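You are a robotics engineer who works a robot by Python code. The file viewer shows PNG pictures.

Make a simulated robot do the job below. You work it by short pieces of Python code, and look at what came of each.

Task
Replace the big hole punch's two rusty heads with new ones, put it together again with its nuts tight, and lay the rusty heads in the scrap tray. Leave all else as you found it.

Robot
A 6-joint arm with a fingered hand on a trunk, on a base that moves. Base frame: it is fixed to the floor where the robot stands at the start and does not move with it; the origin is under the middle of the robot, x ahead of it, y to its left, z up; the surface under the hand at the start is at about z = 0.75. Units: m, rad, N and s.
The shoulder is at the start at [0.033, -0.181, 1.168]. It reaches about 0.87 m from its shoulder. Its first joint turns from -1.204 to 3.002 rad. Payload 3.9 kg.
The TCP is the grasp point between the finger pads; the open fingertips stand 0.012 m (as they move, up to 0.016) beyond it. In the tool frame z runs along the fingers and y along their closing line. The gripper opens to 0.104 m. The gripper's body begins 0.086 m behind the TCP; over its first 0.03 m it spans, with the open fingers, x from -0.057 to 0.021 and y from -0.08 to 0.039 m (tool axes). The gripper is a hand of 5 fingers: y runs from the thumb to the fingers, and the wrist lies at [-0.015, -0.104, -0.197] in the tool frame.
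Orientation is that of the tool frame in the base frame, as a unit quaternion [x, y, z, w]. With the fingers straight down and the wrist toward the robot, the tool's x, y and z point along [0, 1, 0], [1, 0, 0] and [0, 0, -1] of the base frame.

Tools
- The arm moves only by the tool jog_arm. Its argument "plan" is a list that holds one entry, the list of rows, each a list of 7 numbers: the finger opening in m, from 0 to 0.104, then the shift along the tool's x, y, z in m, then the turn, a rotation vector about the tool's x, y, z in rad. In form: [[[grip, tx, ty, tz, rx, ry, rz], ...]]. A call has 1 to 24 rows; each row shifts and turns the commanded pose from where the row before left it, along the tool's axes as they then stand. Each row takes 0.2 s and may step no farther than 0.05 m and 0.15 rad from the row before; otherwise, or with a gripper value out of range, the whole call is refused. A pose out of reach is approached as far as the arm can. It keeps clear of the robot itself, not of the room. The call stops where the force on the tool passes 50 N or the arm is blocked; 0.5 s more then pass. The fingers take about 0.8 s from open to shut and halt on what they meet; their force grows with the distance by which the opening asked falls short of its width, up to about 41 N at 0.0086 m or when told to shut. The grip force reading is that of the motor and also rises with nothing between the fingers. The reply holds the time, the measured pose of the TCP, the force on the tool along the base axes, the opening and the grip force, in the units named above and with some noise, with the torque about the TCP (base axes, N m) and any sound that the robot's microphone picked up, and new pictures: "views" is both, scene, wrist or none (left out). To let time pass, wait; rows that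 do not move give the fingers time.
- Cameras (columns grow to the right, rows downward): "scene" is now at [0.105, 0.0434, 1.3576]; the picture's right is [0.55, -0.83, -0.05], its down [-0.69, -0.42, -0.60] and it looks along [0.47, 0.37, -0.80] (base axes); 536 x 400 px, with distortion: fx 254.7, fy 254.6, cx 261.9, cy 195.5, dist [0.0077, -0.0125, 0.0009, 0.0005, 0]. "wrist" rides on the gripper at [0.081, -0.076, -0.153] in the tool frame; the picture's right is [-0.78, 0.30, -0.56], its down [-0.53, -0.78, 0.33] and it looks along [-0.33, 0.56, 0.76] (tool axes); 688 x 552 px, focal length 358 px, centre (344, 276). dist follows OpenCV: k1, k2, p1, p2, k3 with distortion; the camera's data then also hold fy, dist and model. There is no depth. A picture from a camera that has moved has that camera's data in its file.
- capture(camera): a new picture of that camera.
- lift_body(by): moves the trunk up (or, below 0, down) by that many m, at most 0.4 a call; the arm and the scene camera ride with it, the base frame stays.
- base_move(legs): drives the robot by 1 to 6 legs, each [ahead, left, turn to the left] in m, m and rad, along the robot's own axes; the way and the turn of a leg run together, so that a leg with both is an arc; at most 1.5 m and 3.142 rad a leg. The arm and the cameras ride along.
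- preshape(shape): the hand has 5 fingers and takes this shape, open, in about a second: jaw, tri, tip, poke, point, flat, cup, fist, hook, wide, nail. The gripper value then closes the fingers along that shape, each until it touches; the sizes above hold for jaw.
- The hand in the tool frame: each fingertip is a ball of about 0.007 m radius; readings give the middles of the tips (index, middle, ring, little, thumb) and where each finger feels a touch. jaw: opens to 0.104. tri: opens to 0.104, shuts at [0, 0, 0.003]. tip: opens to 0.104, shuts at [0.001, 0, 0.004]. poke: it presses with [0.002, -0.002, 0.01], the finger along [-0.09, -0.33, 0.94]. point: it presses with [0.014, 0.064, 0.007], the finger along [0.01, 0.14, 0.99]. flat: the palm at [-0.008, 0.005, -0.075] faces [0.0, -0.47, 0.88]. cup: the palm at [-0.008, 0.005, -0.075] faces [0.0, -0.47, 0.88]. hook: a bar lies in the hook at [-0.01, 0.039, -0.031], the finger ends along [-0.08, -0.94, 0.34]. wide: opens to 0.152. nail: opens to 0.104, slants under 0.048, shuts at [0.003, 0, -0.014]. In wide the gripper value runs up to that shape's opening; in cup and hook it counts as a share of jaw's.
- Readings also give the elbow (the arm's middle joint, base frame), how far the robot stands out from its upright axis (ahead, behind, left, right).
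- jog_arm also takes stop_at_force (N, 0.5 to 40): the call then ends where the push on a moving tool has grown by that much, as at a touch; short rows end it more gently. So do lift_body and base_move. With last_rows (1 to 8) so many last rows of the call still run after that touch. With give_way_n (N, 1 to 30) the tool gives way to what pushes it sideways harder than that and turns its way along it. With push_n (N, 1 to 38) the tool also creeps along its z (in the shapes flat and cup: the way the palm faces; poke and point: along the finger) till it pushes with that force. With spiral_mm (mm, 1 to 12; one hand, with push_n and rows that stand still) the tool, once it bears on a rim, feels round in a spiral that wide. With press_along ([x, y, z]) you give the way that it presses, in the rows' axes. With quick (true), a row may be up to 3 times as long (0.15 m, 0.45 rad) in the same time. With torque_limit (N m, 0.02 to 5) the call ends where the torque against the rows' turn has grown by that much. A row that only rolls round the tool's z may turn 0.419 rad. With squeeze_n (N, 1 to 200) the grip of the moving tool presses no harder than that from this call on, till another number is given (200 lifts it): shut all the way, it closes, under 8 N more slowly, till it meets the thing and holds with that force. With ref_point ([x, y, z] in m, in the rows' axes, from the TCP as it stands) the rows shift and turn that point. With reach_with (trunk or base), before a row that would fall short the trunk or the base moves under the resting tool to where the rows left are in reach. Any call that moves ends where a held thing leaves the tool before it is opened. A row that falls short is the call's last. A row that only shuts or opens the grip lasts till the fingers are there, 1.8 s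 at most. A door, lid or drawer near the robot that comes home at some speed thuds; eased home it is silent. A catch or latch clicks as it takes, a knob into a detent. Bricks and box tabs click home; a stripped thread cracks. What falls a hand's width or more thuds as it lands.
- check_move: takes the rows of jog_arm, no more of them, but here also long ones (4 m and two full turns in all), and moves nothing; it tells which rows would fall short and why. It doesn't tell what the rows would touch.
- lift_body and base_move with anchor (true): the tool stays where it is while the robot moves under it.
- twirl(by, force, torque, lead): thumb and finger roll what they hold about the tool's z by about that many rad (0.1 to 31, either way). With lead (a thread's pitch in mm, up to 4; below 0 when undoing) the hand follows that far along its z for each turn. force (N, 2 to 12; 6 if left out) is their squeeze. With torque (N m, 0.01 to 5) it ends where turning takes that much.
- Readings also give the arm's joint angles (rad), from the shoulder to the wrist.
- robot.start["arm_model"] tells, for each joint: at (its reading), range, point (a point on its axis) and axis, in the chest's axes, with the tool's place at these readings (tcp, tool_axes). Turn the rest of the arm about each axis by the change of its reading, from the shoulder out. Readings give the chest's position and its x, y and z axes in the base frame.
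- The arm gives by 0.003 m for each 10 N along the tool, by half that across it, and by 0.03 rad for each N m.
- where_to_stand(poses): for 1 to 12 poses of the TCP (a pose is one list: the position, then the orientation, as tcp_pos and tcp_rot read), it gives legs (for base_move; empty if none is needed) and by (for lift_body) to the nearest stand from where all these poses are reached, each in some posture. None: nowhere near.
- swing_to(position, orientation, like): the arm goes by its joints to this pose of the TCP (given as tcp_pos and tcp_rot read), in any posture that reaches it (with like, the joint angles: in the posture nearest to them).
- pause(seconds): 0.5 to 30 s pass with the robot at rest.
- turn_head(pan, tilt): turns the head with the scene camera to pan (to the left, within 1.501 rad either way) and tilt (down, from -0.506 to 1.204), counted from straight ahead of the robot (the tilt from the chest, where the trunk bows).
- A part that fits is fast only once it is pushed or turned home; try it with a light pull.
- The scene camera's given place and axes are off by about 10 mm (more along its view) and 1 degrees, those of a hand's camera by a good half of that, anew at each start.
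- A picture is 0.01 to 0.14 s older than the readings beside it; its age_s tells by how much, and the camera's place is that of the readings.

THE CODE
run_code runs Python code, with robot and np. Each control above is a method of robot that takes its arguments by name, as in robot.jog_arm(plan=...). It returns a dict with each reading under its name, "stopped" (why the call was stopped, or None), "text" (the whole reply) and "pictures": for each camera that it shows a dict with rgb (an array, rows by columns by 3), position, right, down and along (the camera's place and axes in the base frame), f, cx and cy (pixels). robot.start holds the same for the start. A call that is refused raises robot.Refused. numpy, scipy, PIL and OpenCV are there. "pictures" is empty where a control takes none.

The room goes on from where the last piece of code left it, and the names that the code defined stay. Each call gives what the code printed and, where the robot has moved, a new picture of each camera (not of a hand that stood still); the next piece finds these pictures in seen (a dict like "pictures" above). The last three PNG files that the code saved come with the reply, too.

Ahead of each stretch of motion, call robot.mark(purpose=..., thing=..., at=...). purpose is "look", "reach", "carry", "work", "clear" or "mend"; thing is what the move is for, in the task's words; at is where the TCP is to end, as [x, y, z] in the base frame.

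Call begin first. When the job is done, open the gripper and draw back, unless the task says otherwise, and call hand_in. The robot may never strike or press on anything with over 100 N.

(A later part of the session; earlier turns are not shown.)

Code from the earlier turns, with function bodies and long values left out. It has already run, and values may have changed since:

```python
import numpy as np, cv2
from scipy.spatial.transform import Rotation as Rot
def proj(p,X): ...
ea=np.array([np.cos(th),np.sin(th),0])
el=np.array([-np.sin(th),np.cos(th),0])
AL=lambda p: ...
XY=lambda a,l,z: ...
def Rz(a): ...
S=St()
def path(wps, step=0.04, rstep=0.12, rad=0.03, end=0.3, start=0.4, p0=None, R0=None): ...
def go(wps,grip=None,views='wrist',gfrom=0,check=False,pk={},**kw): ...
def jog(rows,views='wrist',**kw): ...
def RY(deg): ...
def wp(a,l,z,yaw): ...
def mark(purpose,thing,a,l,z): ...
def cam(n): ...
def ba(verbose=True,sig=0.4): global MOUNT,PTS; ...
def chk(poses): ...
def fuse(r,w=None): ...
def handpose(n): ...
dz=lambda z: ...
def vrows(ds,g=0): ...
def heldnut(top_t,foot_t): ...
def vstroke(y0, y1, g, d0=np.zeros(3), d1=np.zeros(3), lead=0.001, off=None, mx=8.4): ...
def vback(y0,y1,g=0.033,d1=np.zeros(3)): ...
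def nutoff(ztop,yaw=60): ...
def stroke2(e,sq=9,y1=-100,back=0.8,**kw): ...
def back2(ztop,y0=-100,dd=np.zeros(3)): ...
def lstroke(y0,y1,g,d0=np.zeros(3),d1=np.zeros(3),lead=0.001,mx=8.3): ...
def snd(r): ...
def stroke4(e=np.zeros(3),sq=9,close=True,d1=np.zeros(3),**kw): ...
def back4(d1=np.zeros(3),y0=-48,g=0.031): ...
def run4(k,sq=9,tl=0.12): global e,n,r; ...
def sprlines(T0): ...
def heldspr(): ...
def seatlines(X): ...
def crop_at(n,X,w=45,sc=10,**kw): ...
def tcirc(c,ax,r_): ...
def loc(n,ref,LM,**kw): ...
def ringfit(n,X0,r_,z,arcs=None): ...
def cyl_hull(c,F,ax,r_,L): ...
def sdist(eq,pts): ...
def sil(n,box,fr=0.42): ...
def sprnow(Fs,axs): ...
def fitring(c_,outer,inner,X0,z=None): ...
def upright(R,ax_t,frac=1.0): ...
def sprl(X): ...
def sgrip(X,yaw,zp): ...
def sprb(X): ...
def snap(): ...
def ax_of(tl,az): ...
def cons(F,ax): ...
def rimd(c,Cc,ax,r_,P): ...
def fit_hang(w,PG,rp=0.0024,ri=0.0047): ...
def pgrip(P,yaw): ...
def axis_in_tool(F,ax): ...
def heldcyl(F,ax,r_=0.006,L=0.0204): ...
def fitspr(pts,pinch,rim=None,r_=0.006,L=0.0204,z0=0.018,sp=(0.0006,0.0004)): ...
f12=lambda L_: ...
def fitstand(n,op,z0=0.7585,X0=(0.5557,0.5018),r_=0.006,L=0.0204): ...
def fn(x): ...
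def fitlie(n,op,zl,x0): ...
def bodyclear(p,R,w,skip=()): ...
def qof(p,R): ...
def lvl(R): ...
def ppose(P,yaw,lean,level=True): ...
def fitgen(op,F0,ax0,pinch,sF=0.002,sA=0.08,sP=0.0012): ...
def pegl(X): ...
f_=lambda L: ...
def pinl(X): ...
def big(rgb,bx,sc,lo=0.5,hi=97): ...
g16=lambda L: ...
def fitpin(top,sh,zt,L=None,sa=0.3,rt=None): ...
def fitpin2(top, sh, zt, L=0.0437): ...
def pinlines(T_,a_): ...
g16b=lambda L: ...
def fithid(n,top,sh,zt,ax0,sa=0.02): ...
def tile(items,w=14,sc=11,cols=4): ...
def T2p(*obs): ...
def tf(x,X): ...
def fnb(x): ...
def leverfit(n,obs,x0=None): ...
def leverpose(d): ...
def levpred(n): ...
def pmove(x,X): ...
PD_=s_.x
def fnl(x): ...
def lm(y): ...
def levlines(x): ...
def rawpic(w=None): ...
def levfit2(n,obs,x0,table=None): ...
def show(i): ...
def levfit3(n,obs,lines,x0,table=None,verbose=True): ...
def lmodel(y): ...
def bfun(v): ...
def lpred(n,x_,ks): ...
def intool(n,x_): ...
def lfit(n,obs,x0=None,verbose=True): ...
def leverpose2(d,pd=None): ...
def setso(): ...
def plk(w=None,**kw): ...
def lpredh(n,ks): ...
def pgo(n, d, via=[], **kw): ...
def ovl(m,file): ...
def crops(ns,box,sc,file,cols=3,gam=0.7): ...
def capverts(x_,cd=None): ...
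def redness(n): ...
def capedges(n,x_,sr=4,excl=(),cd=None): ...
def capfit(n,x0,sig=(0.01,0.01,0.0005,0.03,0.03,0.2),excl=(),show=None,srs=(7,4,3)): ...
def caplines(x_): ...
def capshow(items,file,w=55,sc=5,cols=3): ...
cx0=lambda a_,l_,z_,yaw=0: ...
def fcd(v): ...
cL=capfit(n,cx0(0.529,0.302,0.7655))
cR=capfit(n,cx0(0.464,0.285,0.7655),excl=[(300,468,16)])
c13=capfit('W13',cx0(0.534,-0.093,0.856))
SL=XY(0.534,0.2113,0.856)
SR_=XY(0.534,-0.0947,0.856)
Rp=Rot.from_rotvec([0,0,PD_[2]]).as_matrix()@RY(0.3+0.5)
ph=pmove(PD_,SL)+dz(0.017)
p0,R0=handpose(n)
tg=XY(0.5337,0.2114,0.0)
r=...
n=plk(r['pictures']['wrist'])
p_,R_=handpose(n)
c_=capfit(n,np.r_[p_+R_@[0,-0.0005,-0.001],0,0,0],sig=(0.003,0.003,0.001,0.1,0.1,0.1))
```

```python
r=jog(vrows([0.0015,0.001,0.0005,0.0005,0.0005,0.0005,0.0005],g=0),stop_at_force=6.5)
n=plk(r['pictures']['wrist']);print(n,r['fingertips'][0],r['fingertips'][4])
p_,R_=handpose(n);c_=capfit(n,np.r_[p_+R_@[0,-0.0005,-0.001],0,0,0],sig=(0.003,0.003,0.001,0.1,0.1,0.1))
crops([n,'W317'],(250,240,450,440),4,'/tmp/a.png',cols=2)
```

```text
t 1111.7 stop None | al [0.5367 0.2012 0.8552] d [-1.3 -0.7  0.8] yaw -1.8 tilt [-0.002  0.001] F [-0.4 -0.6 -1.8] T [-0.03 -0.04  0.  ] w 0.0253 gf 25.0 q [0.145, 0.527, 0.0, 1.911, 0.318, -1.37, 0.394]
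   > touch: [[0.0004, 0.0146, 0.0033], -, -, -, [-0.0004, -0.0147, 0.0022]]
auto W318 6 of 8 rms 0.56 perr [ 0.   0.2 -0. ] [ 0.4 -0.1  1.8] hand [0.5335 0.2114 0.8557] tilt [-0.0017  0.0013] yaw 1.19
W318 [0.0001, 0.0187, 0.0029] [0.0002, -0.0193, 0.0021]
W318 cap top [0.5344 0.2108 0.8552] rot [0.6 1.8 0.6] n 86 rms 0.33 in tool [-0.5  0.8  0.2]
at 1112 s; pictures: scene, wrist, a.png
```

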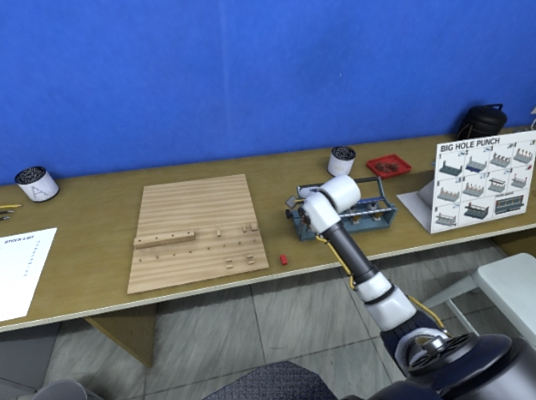

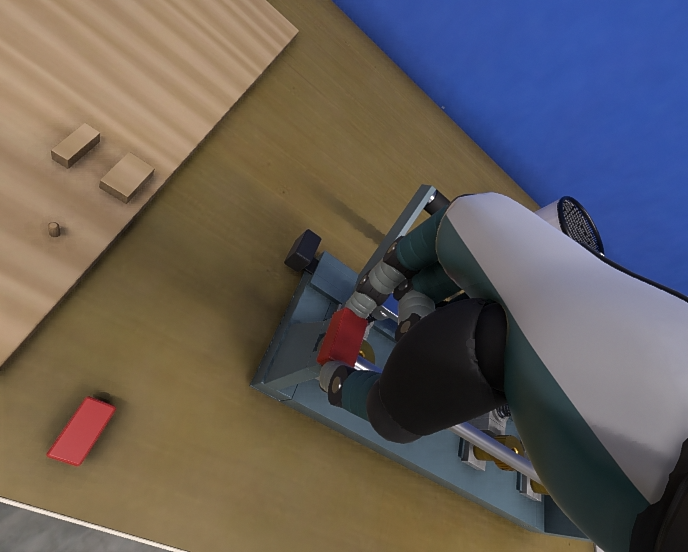

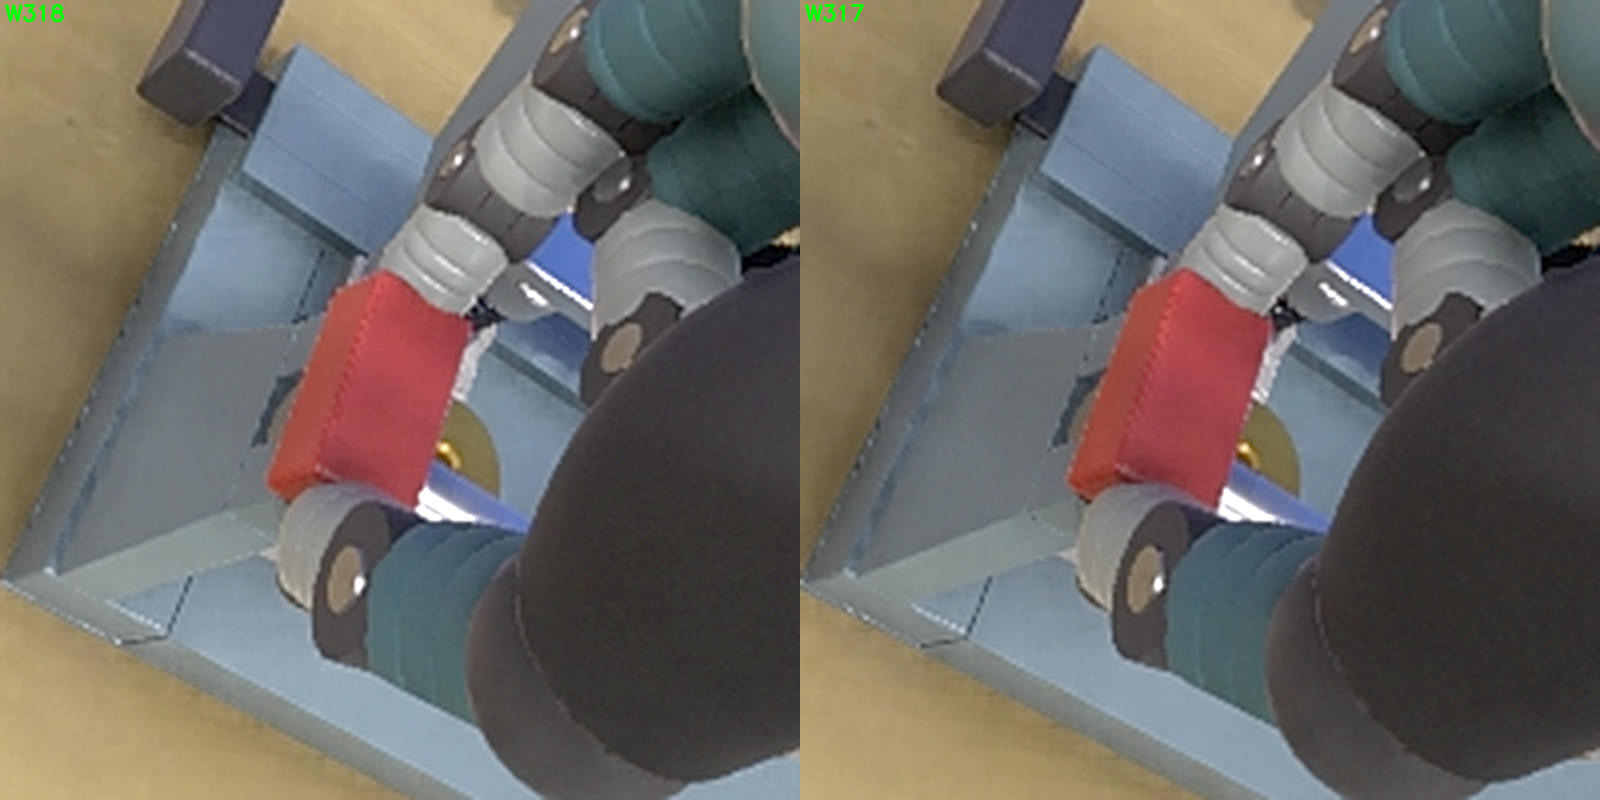

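```python
S.p,S.R=fuse(S.r)
mark('clear','left red cap',0.535,0.205,0.878)
r=jog([[0.042,0,0,0,0,0,0]],views=None)
mark('reach','right red cap',0.4645,0.2848,0.764)
wps=[(XY(0.535,0.203,0.882),S.R),wp(0.485,0.28,0.868,-1.2),wp(0.4647,0.2848,0.79,-1.2),wp(0.4647,0.2848,0.775,-1.2)]
r=go(wps,grip=0.042,pk=dict(step=0.03,rstep=0.1,rad=0.025,start=0.3,end=0.2))
n=rawpic(r['pictures']['wrist']);c_=capfit(n,cR);print(r['fingertips'][0],r['fingertips'][4])
```

```text
t 1113.0 stop None | al [0.5371 0.2009 0.8576] d [ 0.8  1.2 -0.9] yaw -1.8 tilt [-0.     0.001] F [ 0.1 -0.1 -0.1] T [0.01 0.01 0.02] w 0.0414 gf 0.0 q [0.147, 0.531, 0.0, 1.913, 0.321, -1.372, 0.396]
   > mean force: [0.32, -0.47, -0.89]
t 1115.4 stop None | al [0.4635 0.2856 0.7746] d [ 0.6  0.8 -0.6] yaw -1.4 tilt [0.002 0.004] F [0.1 1.  0. ] T [-0.02  0.01 -0.05] w 0.0424 gf 0.1 q [-0.051, 0.141, 0.0, 1.974, -0.033, -1.253, 0.29]
W319 cap top [0.4651 0.2838 0.7646] rot [-0.5  0.7 -1.5] n 99 rms 0.13 in tool [-1.8  1.2 10.1]
[-0.0006, 0.0295, 0.0041] [-0.0005, -0.0295, 0.0031]
at 1115 s; pictures: scene, wrist
```

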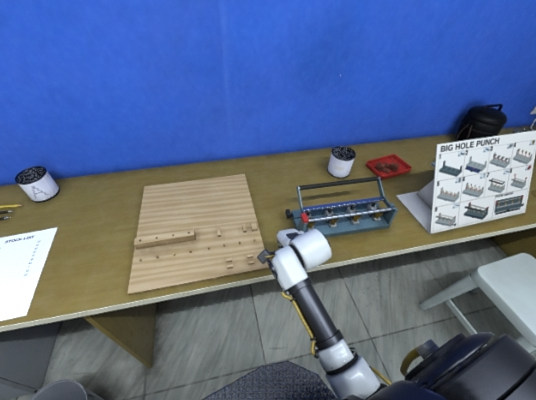

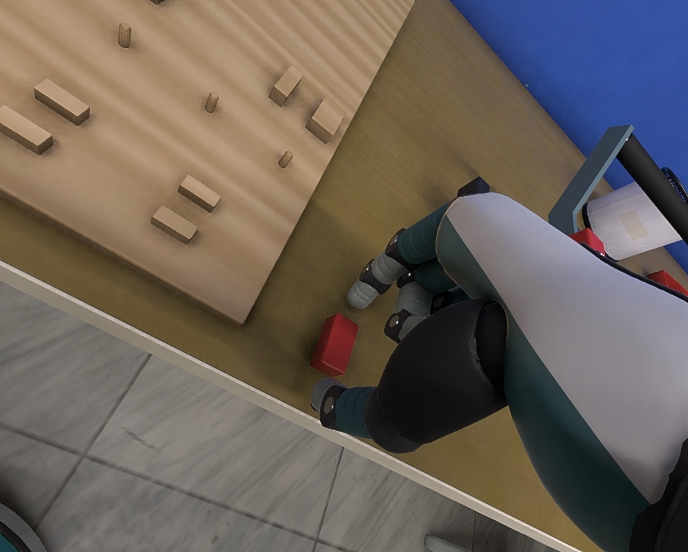

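```python
r=jog([[0.040,-0.001,0.001,0.006,0,0,0],[0.036,-0.0006,0.0006,0.0045,0,0,0],[0.036,0,0,0,0,0,0],[0,0,0,0,0,0,0]],squeeze_n=25)
n=rawpic(r['pictures']['wrist']);c_=capfit(n,c_);print(r['fingertips'][0],r['fingertips'][4])
ph=pmove(PD_,SR_)+dz(0.017);print(AL(ph))
Rp=Rot.from_rotvec([0,0,PD_[2]]).as_matrix()@RY(0.3)
for z_ in (0.017,0,-0.004):
    print(z_,chk([(pmove(PD_,SR_)+dz(z_),Rp)])['text'][:400]);
    try: print(qof(pmove(PD_,SR_)+dz(z_),Rp))
    except Exception as ex: print(ex)
```

```text
t 1117.2 stop None | al [0.4649 0.2837 0.7641] d [ 1.2 -0.7  0.3] yaw -1.3 tilt [0.002 0.002] F [0.1 0.7 0.4] T [-0.01 -0.01  0.01] w 0.0263 gf 24.7 q [-0.054, 0.143, 0.0, 1.941, -0.033, -1.218, 0.291]
   > mean force: [0.03, 0.08, 0.4]
   > touch: [[0.0024, 0.0146, 0.0027], -, -, -, [0.0007, -0.0141, 0.0018]]
W320 cap top [0.4668 0.283  0.7642] rot [-0.9  1.4  1.7] n 84 rms 0.23 in tool [-0.2  1.  -0.2]
[0.0022, 0.0186, 0.0032] [-0.0009, -0.0191, 0.0022]
[ 0.5216 -0.1047  0.873 ]
0.017 would fall short: row 1 (row 1: the arm can't take that pose from this posture; short by 0.113 m and 0.0 rad; another posture of the arm reaches the last pose; with reach_with the robot looks for a place from which the rows are in reach)
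fingertips at the last pose, as now bent (base frame): [[0.55, 0.031, 0.87], [0.53, 0.016, 0.927], [0.53, -0.001, 0.934], [0.532, -0.012, 0.94], [0.513, 0.02, 0.8
(array([-0.13,  1.33,  1.3 ,  1.41, -0.69, -0.03]), 0.0)
0 every row is in reach
fingertips at the last pose, as now bent (base frame): [[0.55, 0.031, 0.853], [0.53, 0.016, 0.91], [0.53, -0.001, 0.917], [0.532, -0.012, 0.923], [0.513, 0.02, 0.854]]
(array([-0.06,  1.25,  1.26,  1.34, -0.73, -0.07]), 0.0)
-0.004 every row is in reach
fingertips at the last pose, as now bent (base frame): [[0.55, 0.031, 0.849], [0.53, 0.016, 0.906], [0.53, -0.001, 0.913], [0.532, -0.012, 0.919], [0.513, 0.02, 0.85]]
(array([-0.05,  1.24,  1.25,  1.33, -0.73, -0.08]), 0.0)
at 1117 s; pictures: scene, wrist
```

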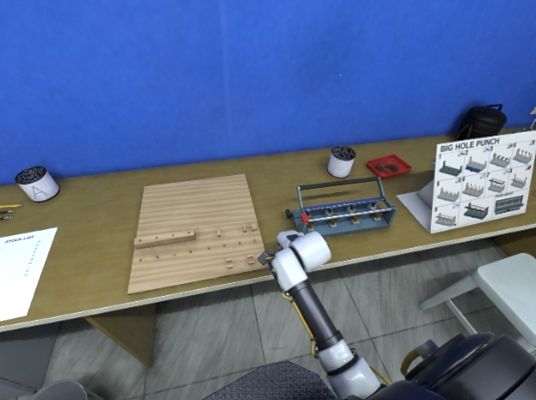

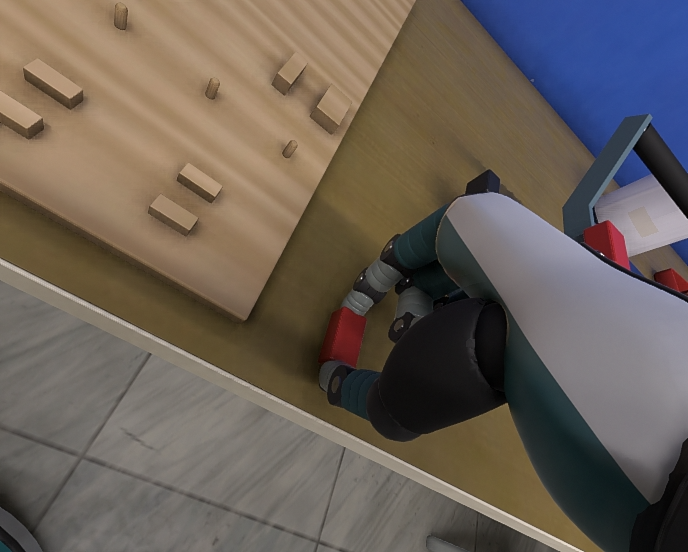

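```python
Rp=RY(-2.9+0.3-2.2)
ph=pmove(PD_,SR_)+dz(0.015)-ea*0.0005
for z1,a1 in ((0.868,0.48),(0.86,0.475)):
    wps=[wp(0.468,0.275,0.85,-1.5),wp(a1,0.19,z1,-2),wp(0.525,0.06,0.873,-3.5),(ph,Rp)]
    ps=path(wps,step=0.035,rstep=0.1,rad=0.04,start=0.3,end=0.2)
    print(len(ps),chk(ps)['text'][:300])
    for p_,R_ in ps: print(AL(p_),qof(p_,R_))
    break
```

```text
17 would fall short: row 13 (row 13: the arm can't take that pose from this posture; short by 0.034 m and 0.0 rad; another posture of the arm reaches the last pose; with reach_with the robot looks for a place from which the rows are in reach)
fingertips at the last pose, as now bent (base frame): [[0.5
[0.4661 0.2823 0.7741] (array([-0.05,  0.17,  1.96, -0.01, -1.24,  0.3 ]), 0.0)
[0.4666 0.2804 0.7942] (array([-0.04,  0.19,  2.01,  0.  , -1.31,  0.31]), 0.0)
[0.4675 0.2763 0.8242] (array([-0.01,  0.22,  2.08,  0.04, -1.4 ,  0.32]), 0.0)
[0.4706 0.2565 0.8504] (array([-0.  ,  0.35,  2.14,  0.13, -1.46,  0.39]), 0.0)
[0.4751 0.2249 0.8606] (array([-0.04,  0.55,  2.14,  0.27, -1.41,  0.51]), 0.0)
[0.4814 0.1923 0.8661] (array([-0.1 ,  0.75,  2.12,  0.4 , -1.3 ,  0.62]), 0.0)
[0.4905 0.16   0.8691] (array([-0.16,  0.93,  2.07,  0.51, -1.16,  0.71]), 0.0)
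[0.5014 0.1281 0.8704] (array([-0.21,  1.07,  2.  ,  0.59, -1.03,  0.75]), 0.0)
[0.5124 0.0963 0.8716] (array([-0.24,  1.17,  1.91,  0.68, -0.92,  0.75]), 0.0)
[0.5208 0.0637 0.8725] (array([-0.27,  1.26,  1.83,  0.77, -0.82,  0.72]), 0.0001)
[0.524  0.0302 0.8726] (array([-0.35,  1.37,  1.74,  0.87, -0.68,  0.72]), 0.0)
[ 0.5235 -0.0036  0.8722] (array([-0.38,  1.42,  1.66,  1.  , -0.59,  0.63]), 0.0053)
[ 0.5227 -0.0373  0.8718] (array([-0.37,  1.44,  1.56,  1.14, -0.55,  0.48]), 0.0053)
[ 0.5221 -0.0642  0.8715] (array([-0.39,  1.47,  1.48,  1.28, -0.51,  0.36]), 0.0)
[ 0.5216 -0.0844  0.8712] (array([-0.27,  1.39,  1.4 ,  1.33, -0.6 ,  0.19]), 0.0)
[ 0.5213 -0.0979  0.8711] (array([-0.19,  1.35,  1.34,  1.35, -0.65,  0.1 ]), 0.0)
[ 0.5211 -0.1047  0.871 ] (array([-0.16,  1.34,  1.31,  1.36, -0.67,  0.05]), 0.0001)
at 1117 s; pictures: scene, wrist
```

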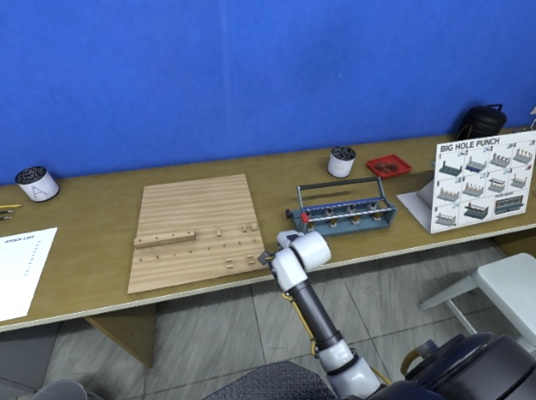

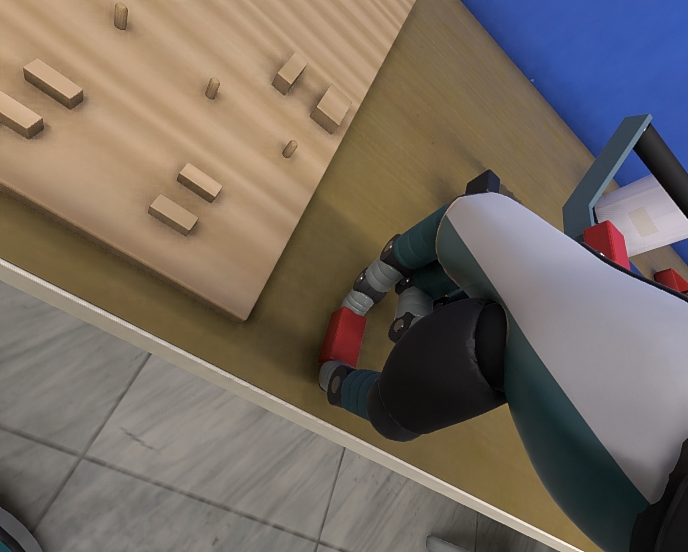

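```python
wps=[wp(0.468,0.275,0.85,-1.5),wp(0.483,0.185,0.869,-2),wp(0.553,0.09,0.872,-3),wp(0.547,-0.045,0.871,-4),(ph,Rp)]
pk3=dict(step=0.032,rstep=0.1,rad=0.04,start=0.3,end=0.2)
ps=path(wps,**pk3)
print(len(ps),chk(ps)['text'][:300])
for p_,R_ in ps: print(AL(p_),qof(p_,R_))
```

```text
19 every row is in reach
fingertips at the last pose, as now bent (base frame): [[0.55, 0.03, 0.868], [0.529, 0.016, 0.925], [0.529, -0.001, 0.932], [0.53, -0.012, 0.938], [0.513, 0.021, 0.869]]
[0.466  0.2824 0.7732] (array([-0.05,  0.17,  1.96, -0.01, -1.24,  0.3 ]), 0.0)
[0.4665 0.2806 0.7914] (array([-0.04,  0.18,  2.01,  0.  , -1.3 ,  0.31]), 0.0)
[0.4673 0.2776 0.8187] (array([-0.02,  0.21,  2.07,  0.03, -1.39,  0.32]), 0.0)
[0.4698 0.2635 0.8451] (array([ 0.  ,  0.31,  2.13,  0.1 , -1.46,  0.37]), 0.0)
[0.4744 0.2367 0.8581] (array([-0.02,  0.47,  2.14,  0.22, -1.44,  0.47]), 0.0)
[0.4802 0.2074 0.864 ] (array([-0.07,  0.65,  2.13,  0.34, -1.36,  0.57]), 0.0)
[0.4908 0.1791 0.8681] (array([-0.1 ,  0.81,  2.08,  0.45, -1.26,  0.63]), 0.0)
[0.5065 0.1531 0.87  ] (array([-0.09,  0.89,  2.01,  0.53, -1.19,  0.63]), 0.0)
[0.5246 0.1285 0.8708] (array([-0.04,  0.92,  1.91,  0.59, -1.14,  0.58]), 0.0)
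[0.5409 0.1028 0.8715] (array([ 0.01,  0.94,  1.82,  0.65, -1.11,  0.51]), 0.0001)
[0.5499 0.0737 0.8718] (array([ 0.03,  0.99,  1.73,  0.72, -1.06,  0.46]), 0.0)
[0.5509 0.0433 0.8717] (array([ 0.01,  1.06,  1.67,  0.8 , -0.98,  0.42]), 0.0)
[0.5496 0.0128 0.8714] (array([-0.02,  1.12,  1.6 ,  0.9 , -0.91,  0.38]), 0.0)
[ 0.5479 -0.0177  0.8712] (array([-0.03,  1.17,  1.52,  0.99, -0.85,  0.3 ]), 0.0)
[ 0.5432 -0.0478  0.871 ] (array([-0.05,  1.21,  1.44,  1.09, -0.8 ,  0.22]), 0.0001)
[ 0.5357 -0.071   0.871 ] (array([-0.08,  1.26,  1.39,  1.19, -0.75,  0.16]), 0.0)
[ 0.5284 -0.0878  0.871 ] (array([-0.13,  1.3 ,  1.35,  1.27, -0.71,  0.11]), 0.0)
[ 0.5236 -0.099   0.871 ] (array([-0.15,  1.33,  1.33,  1.33, -0.68,  0.07]), 0.0001)
[ 0.5211 -0.1047  0.871 ] (array([-0.16,  1.34,  1.31,  1.36, -0.67,  0.05]), 0.0001)
at 1117 s; pictures: scene, wrist
```

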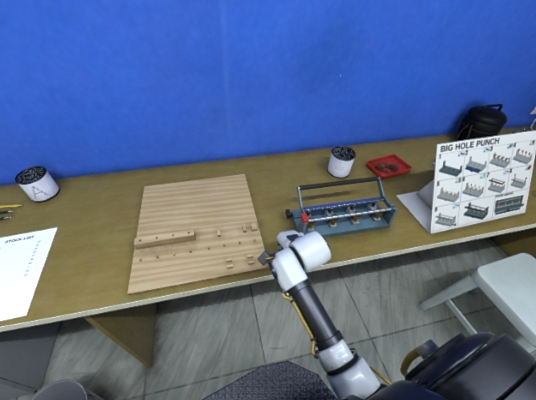

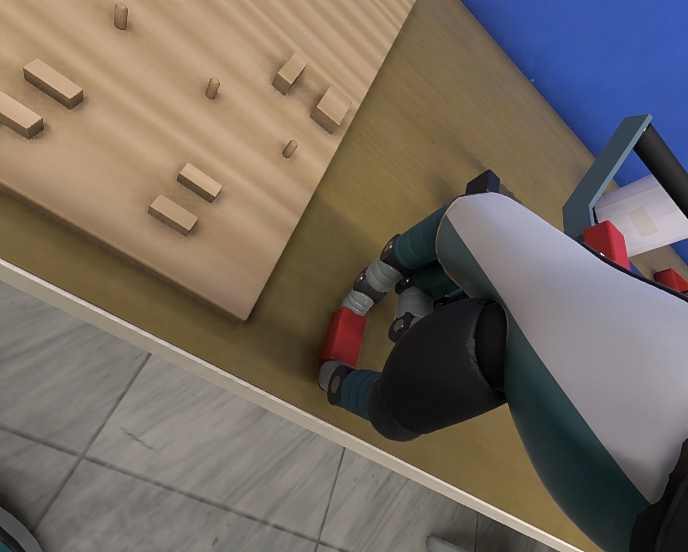

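```python
wps=[wp(0.468,0.275,0.855,-1.5),wp(0.481,0.183,0.874,-2),wp(0.553,0.09,0.873,-3),wp(0.547,-0.045,0.872,-4),(ph,Rp)]
ps=path(wps,**pk3);t_=chk(ps)['text'];assert t_.startswith('every'),t_
mark('carry','right red cap',*AL(pmove(PD_,SR_)))
r=go(wps,grip=0,pk=pk3)
n=plk(r['pictures']['wrist']);print(n,r['fingertips'][0],r['fingertips'][4])
p_,R_=handpose(n);c_=capfit(n,np.r_[p_+R_@[0,0.0005,-0.0005],0,0,0],sig=(0.003,0.003,0.001,0.1,0.1,0.1))
c14=capfit('W14',cx0(0.534,-0.0947,0.874),sig=(0.003,0.003,0.001,0.1,0.1,0.1))
capshow([(n,c_),('W14',c14)],'/tmp/a.png',w=100,sc=4,cols=2)
```

```text
t 1121.5 stop None | al [ 0.5227 -0.1052  0.8707] d [-0.8  1.2  0.7] yaw -4.8 tilt [-0.005  0.003] F [-0.5  0.2 -0.4] T [-0.02  0.03 -0.02] w 0.0252 gf 25.4 q [-0.162, 1.344, 0.0, 1.333, 1.347, -0.679, 0.08]
   > touch: [[0.0008, 0.016, 0.0025], -, -, -, [0.0031, -0.0143, 0.0018]]
auto W321 6 of 7 rms 0.83 perr [ 0.5 -0.1  0.3] [ 0.3 -0.   0.1] hand [ 0.5354 -0.0948  0.8714] tilt [-0.005   0.0034] yaw -1.89
W321 [0.0015, 0.0197, 0.0026] [0.0036, -0.0191, 0.002]
W321 cap top [ 0.5363 -0.0935  0.8712] rot [ 0.4  1.4 -6.1] n 81 rms 0.29 in tool [1.3 1.  0.3]
W14 cap top [ 0.5341 -0.0948  0.8741] rot [-1.5 -1.4  1.1] n 82 rms 0.25 in tool [-1.5 -0.4 -1.2]
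at 1121 s; pictures: scene, wrist, a.png
```

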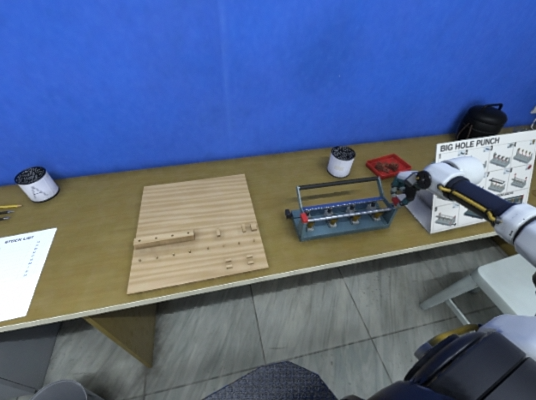

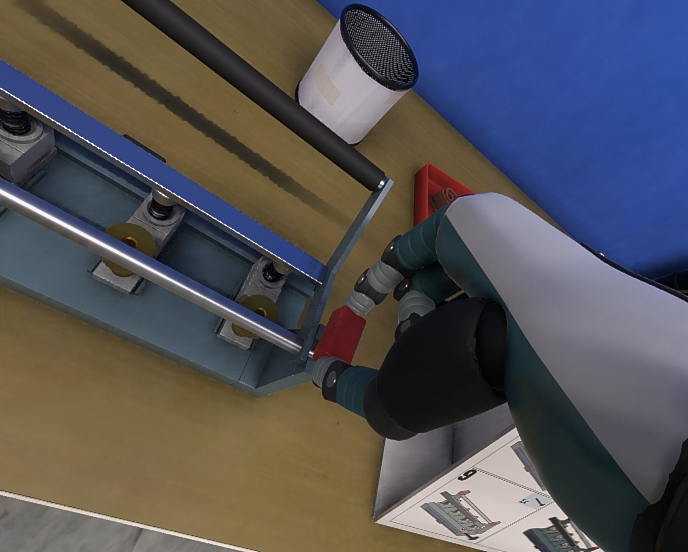

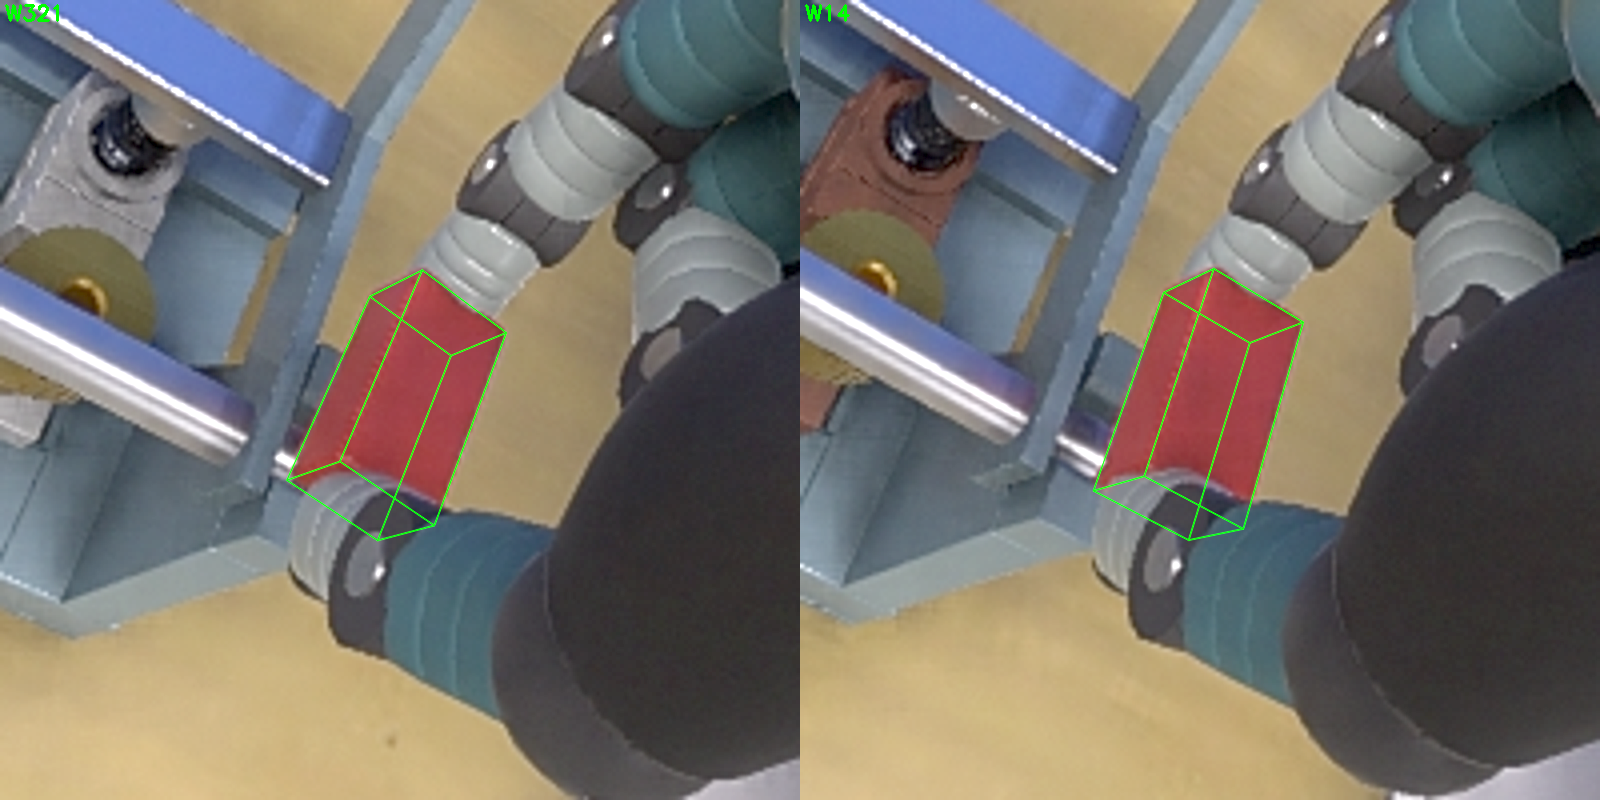

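```python
def capmove(n,c_,seat,dzs,yaw=0.3,**kw):
    p0,R0=handpose(n);S.p,S.R=p0,R0
    Q=Rz(np.radians(yaw)-c_[5]);wps=[(seat+dz(z_)+Q@(p0-c_[:3]),Q@R0) for z_ in dzs]
    print([AL(w_[0]) for w_ in wps]);return go(wps,grip=0,**kw)
n=plk();p_,R_=handpose(n);c_=capfit(n,c_,sig=(0.003,0.003,0.001,0.1,0.1,0.1))
r=capmove(n,c_,SR_,[0.0075],pk=dict(step=0.004,rstep=0.05,rad=0.003,start=0.6,end=0.5))
n=plk(r['pictures']['wrist']);print(n,r['fingertips'][0],r['fingertips'][4])
p_,R_=handpose(n);c_=capfit(n,np.r_[p_+R_@[0.0013,0.001,0.0003],0,0,0],sig=(0.003,0.003,0.001,0.1,0.1,0.1))
capshow([(n,c_),('W13',c13)],'/tmp/a.png',w=100,sc=4,cols=2)
```

```text
auto W322 6 of 7 rms 0.83 perr [ 0.5 -0.1  0.3] [ 0.3 -0.1  0.1] hand [ 0.5354 -0.0948  0.8714] tilt [-0.005   0.0034] yaw -1.89
W322 cap top [ 0.5366 -0.0936  0.871 ] rot [ 0.7  1.9 -6.4] n 82 rms 0.32 in tool [1.1 1.2 0.5]
[array([ 0.5329, -0.0959,  0.864 ])]
t 1123.5 stop None | al [ 0.5183 -0.1057  0.8636] d [1.6 0.3 0.1] yaw 1.8 tilt [-0.005  0.   ] F [-0.4  0.1  0.5] T [ 0.01 -0.   -0.02] w 0.0252 gf 25.0 q [-0.108, 1.318, 0.0, 1.276, 1.473, -0.719, -0.173]
   > touch: [[0.0014, 0.0164, 0.0033], -, -, -, [0.0009, -0.0142, 0.0022]]
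auto W323 3 of 5 rms 0.70 perr [-0.1  0.3  1.3] [0.2 0.  0.3] hand [ 0.5312 -0.0956  0.8649] tilt [-0.0054  0.0005] yaw 4.72
W323 [0.0015, 0.0197, 0.0026] [0.0005, -0.0187, 0.0016]
W323 cap top [ 0.5325 -0.0958  0.8644] rot [1.  3.  4.5] n 79 rms 0.34 in tool [-0.3  1.3  0.5]
at 1123 s; pictures: scene, wrist, a.png
```

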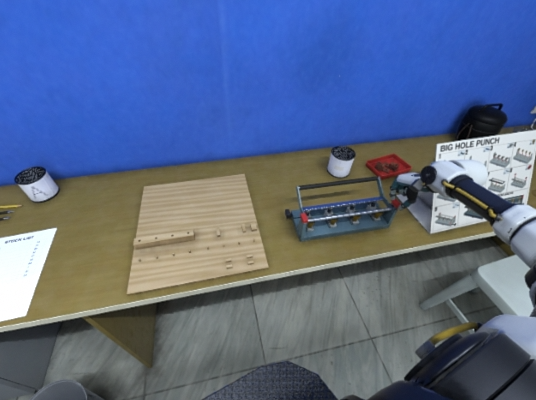

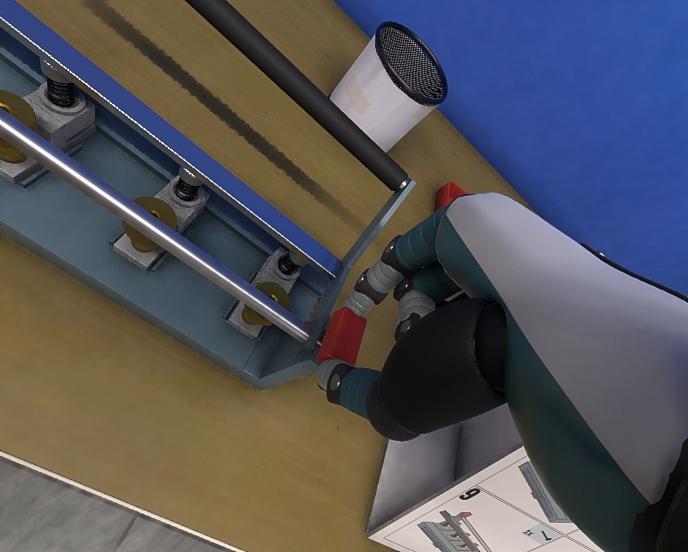

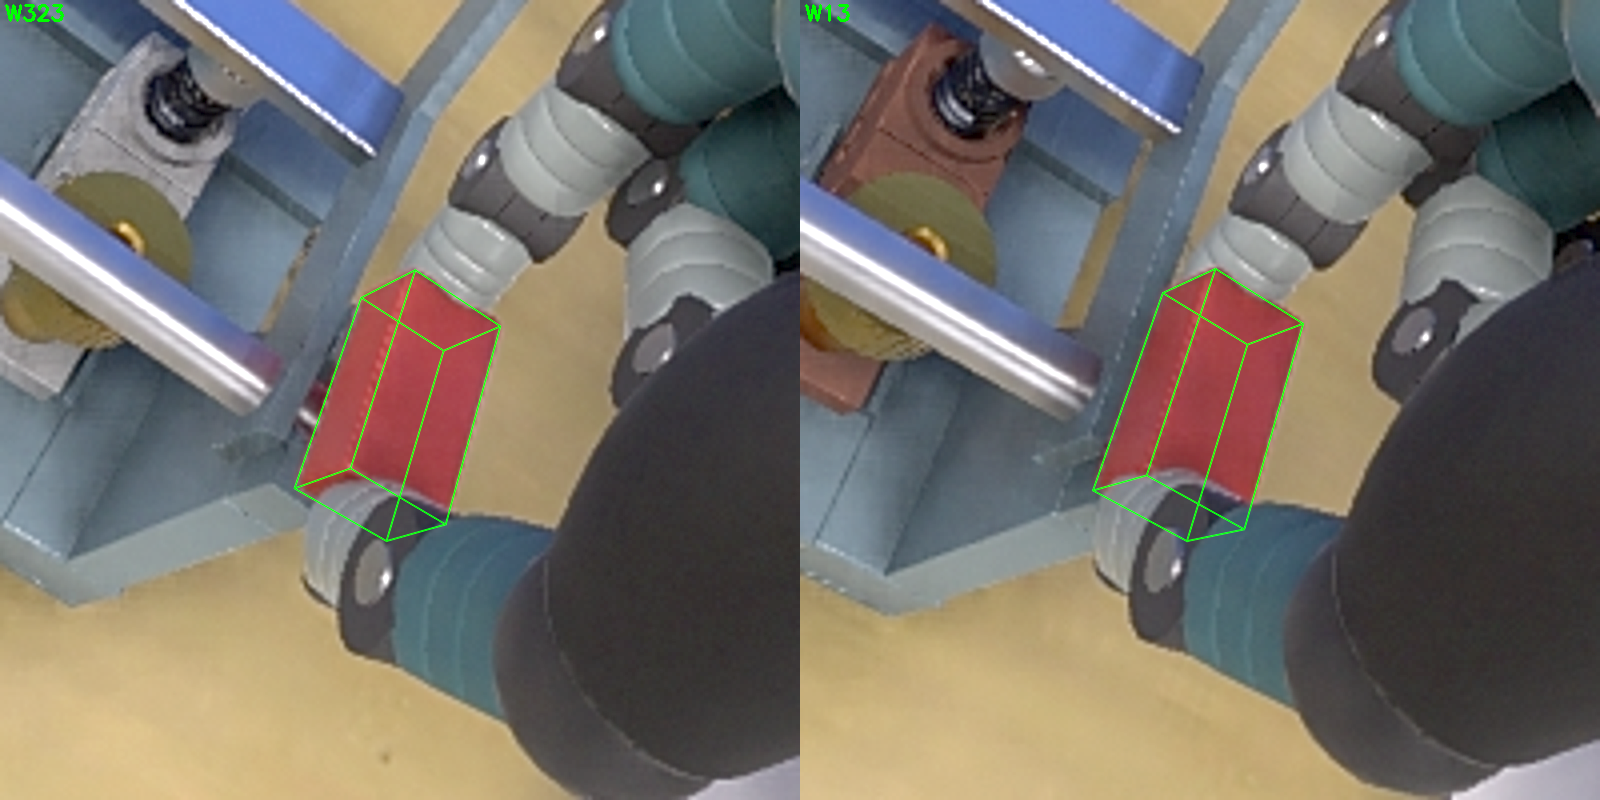

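```python
n=plk();p_,R_=handpose(n);c_=capfit(n,c_,sig=(0.003,0.003,0.001,0.1,0.1,0.1))
ks=['postRin','seamFR','tab3R','tab3L','seam3b','seam3a']
pcs={'postF':XY(0.516,-0.1005,0.775)}
tile([(m,proj(cam(m),PTS[k])[0]) for m in (n,'W13') for k in ks],w=11,sc=12,cols=6).save('/tmp/a.png')
for m in (n,'W13'): print(m,{k:proj(cam(m),PTS[k])[0].round(1) for k in ks})
```

```text
auto W324 3 of 5 rms 0.69 perr [-0.   0.3  1.3] [0.2 0.  0.3] hand [ 0.5312 -0.0956  0.8649] tilt [-0.0054  0.0005] yaw 4.72
W324 cap top [ 0.5327 -0.096   0.8642] rot [1.5 3.4 4.4] n 78 rms 0.32 in tool [-0.5  1.5  0.7]
W324 {'postRin': array([258.9, 378.7]), 'seamFR': array([242.5, 369.3]), 'tab3R': array([147.1, 267.9]), 'tab3L': array([114.2, 245.1]), 'seam3b': array([189.2, 214.5]), 'seam3a': array([158.4, 193.8])}
W13 {'postRin': array([266.5, 385.7]), 'seamFR': array([248.8, 377.5]), 'tab3R': array([138.9, 279.6]), 'tab3L': array([101.1, 258. ]), 'seam3b': array([179.5, 219.2]), 'seam3a': array([144.3, 199.1])}
at 1123 s; pictures: a.png
```

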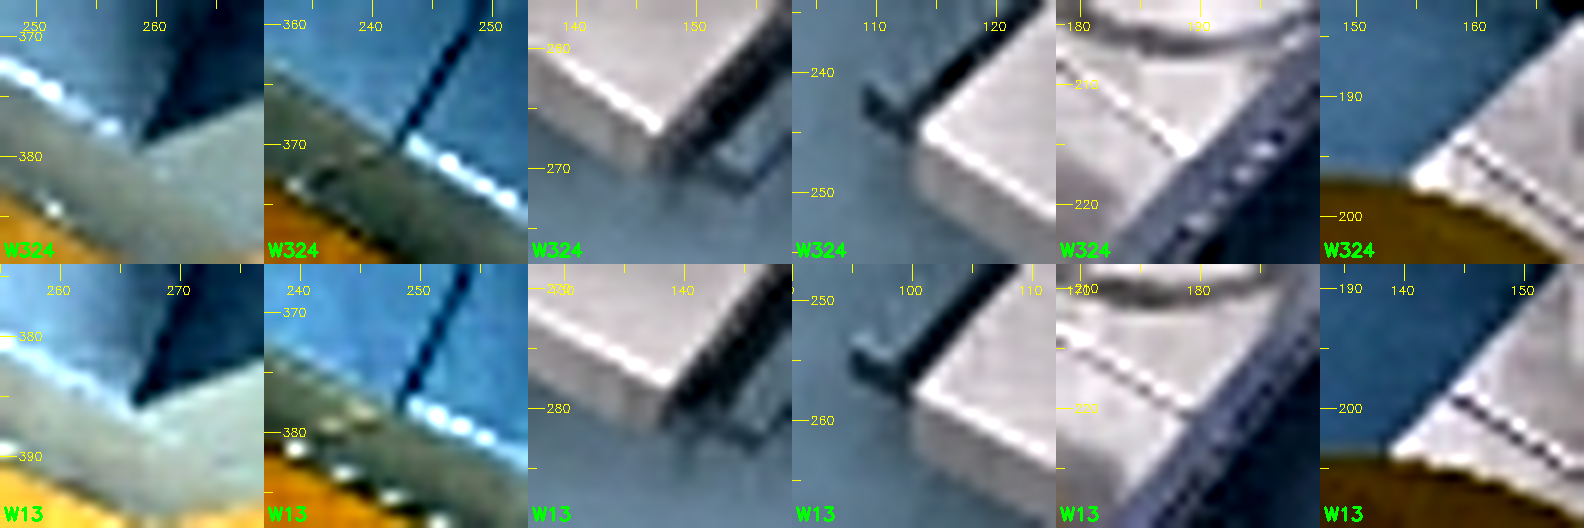

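```python
r=capmove(n,c_,XY(0.5343,-0.0949,0.856),[0.004],yaw=0.5,pk=dict(step=0.004,rstep=0.05,rad=0.003,start=0.6,end=0.5))
n=plk(r['pictures']['wrist']);print(n,r['fingertips'][0],r['fingertips'][4])
p_,R_=handpose(n);c_=capfit(n,np.r_[p_+R_@[0,0.001,0.0003],0,0,0],sig=(0.003,0.003,0.001,0.1,0.1,0.1))
capshow([(n,c_),('W13',c13)],'/tmp/a.png',w=100,sc=4,cols=2)
```

```text
[array([ 0.5328, -0.0944,  0.8607])]
t 1124.2 stop None | al [ 0.5195 -0.105   0.8592] d [0.4 0.7 0.1] yaw -1.7 tilt [-0.007  0.006] F [-0.3 -0.2  0.4] T [ 0.    0.02 -0.01] w 0.0252 gf 24.9 q [-0.113, 1.3, 0.0, 1.293, 1.388, -0.709, -0.058]
   > touch: [[0.0023, 0.0169, 0.0028], -, -, -, [0.0009, -0.0146, 0.0026]]
auto W325 6 of 7 rms 0.75 perr [-0.1  0.2  0.9] [-0.4 -0.2  2.5] hand [ 0.5325 -0.0946  0.86  ] tilt [-0.0064  0.0049] yaw 1.34
W325 [0.0015, 0.0197, 0.0026] [-0.0006, -0.0188, 0.0018]
W325 cap top [ 0.5336 -0.0951  0.8599] rot [1.8 2.5 1.6] n 82 rms 0.27 in tool [-0.4  1.2  0.4]
at 1124 s; pictures: scene, wrist, a.png
```

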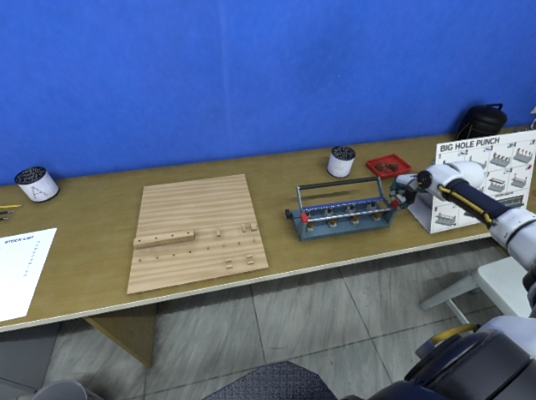

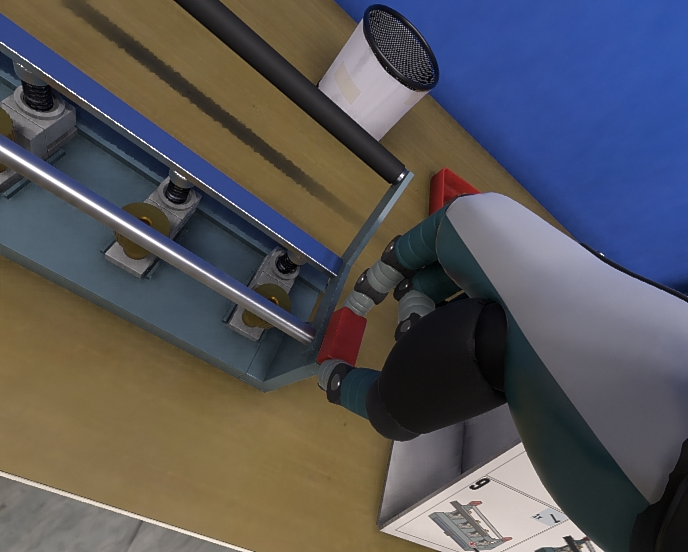

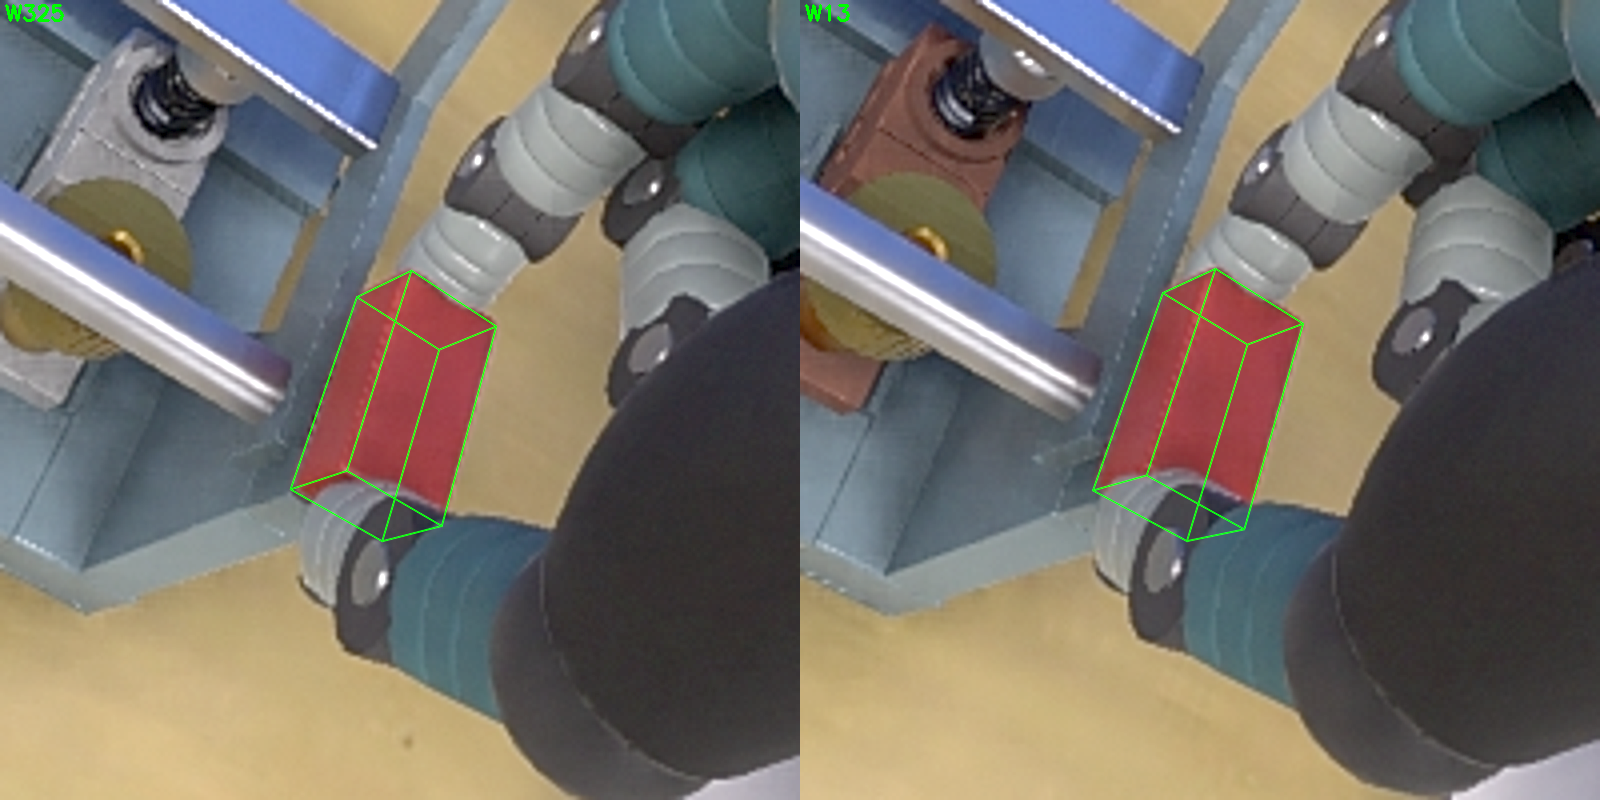

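```python
mark('work','right red cap',*AL(pmove(PD_,SR_)))
r=capmove(n,c_,XY(0.5342,-0.0949,0.856),[-0.0005,-0.0045],yaw=0.9,pk=dict(step=0.003,rstep=0.05,rad=0.002,start=0.7,end=0.6),stop_at_force=8)
n=plk(r['pictures']['wrist']);print(n,r['fingertips'][0],r['fingertips'][4])
p_,R_=handpose(n);c_=capfit(n,np.r_[p_+R_@[0,0.001,0.0003],0,0,0],sig=(0.003,0.003,0.001,0.1,0.1,0.1))
crops([n,'W13'],(250,240,450,440),4,'/tmp/a.png',cols=2)
```

```text
[array([ 0.533 , -0.0945,  0.8559]), array([ 0.533 , -0.0945,  0.8519])]
t 1125.2 stop None | al [ 0.5217 -0.1053  0.8548] d [-1.4  1.3  0.1] yaw -2.6 tilt [ 0.002 -0.004] F [-0.8 -0.3  6. ] T [ 0.02 -0.04 -0.03] w 0.0251 gf 24.8 q [-0.101, 1.274, 0.0, 1.293, 1.332, -0.705, -0.028]
   > touch: [[0.0015, 0.0156, 0.0034], -, -, -, [0.0, -0.0141, 0.0017]]
   > heard: snap
auto W326 5 of 6 rms 0.71 perr [-0.2  0.7  0.8] [0.2 0.1 0.8] hand [ 0.5335 -0.0944  0.8557] tilt [ 0.0022 -0.0036] yaw 0.37
W326 [0.0015, 0.0197, 0.0026] [-0.0006, -0.0188, 0.0018]
W326 cap top [ 0.535  -0.0953  0.8556] rot [1.4 1.2 1. ] n 84 rms 0.18 in tool [-0.9  1.5  0.6]
at 1125 s; pictures: scene, wrist, a.png
```

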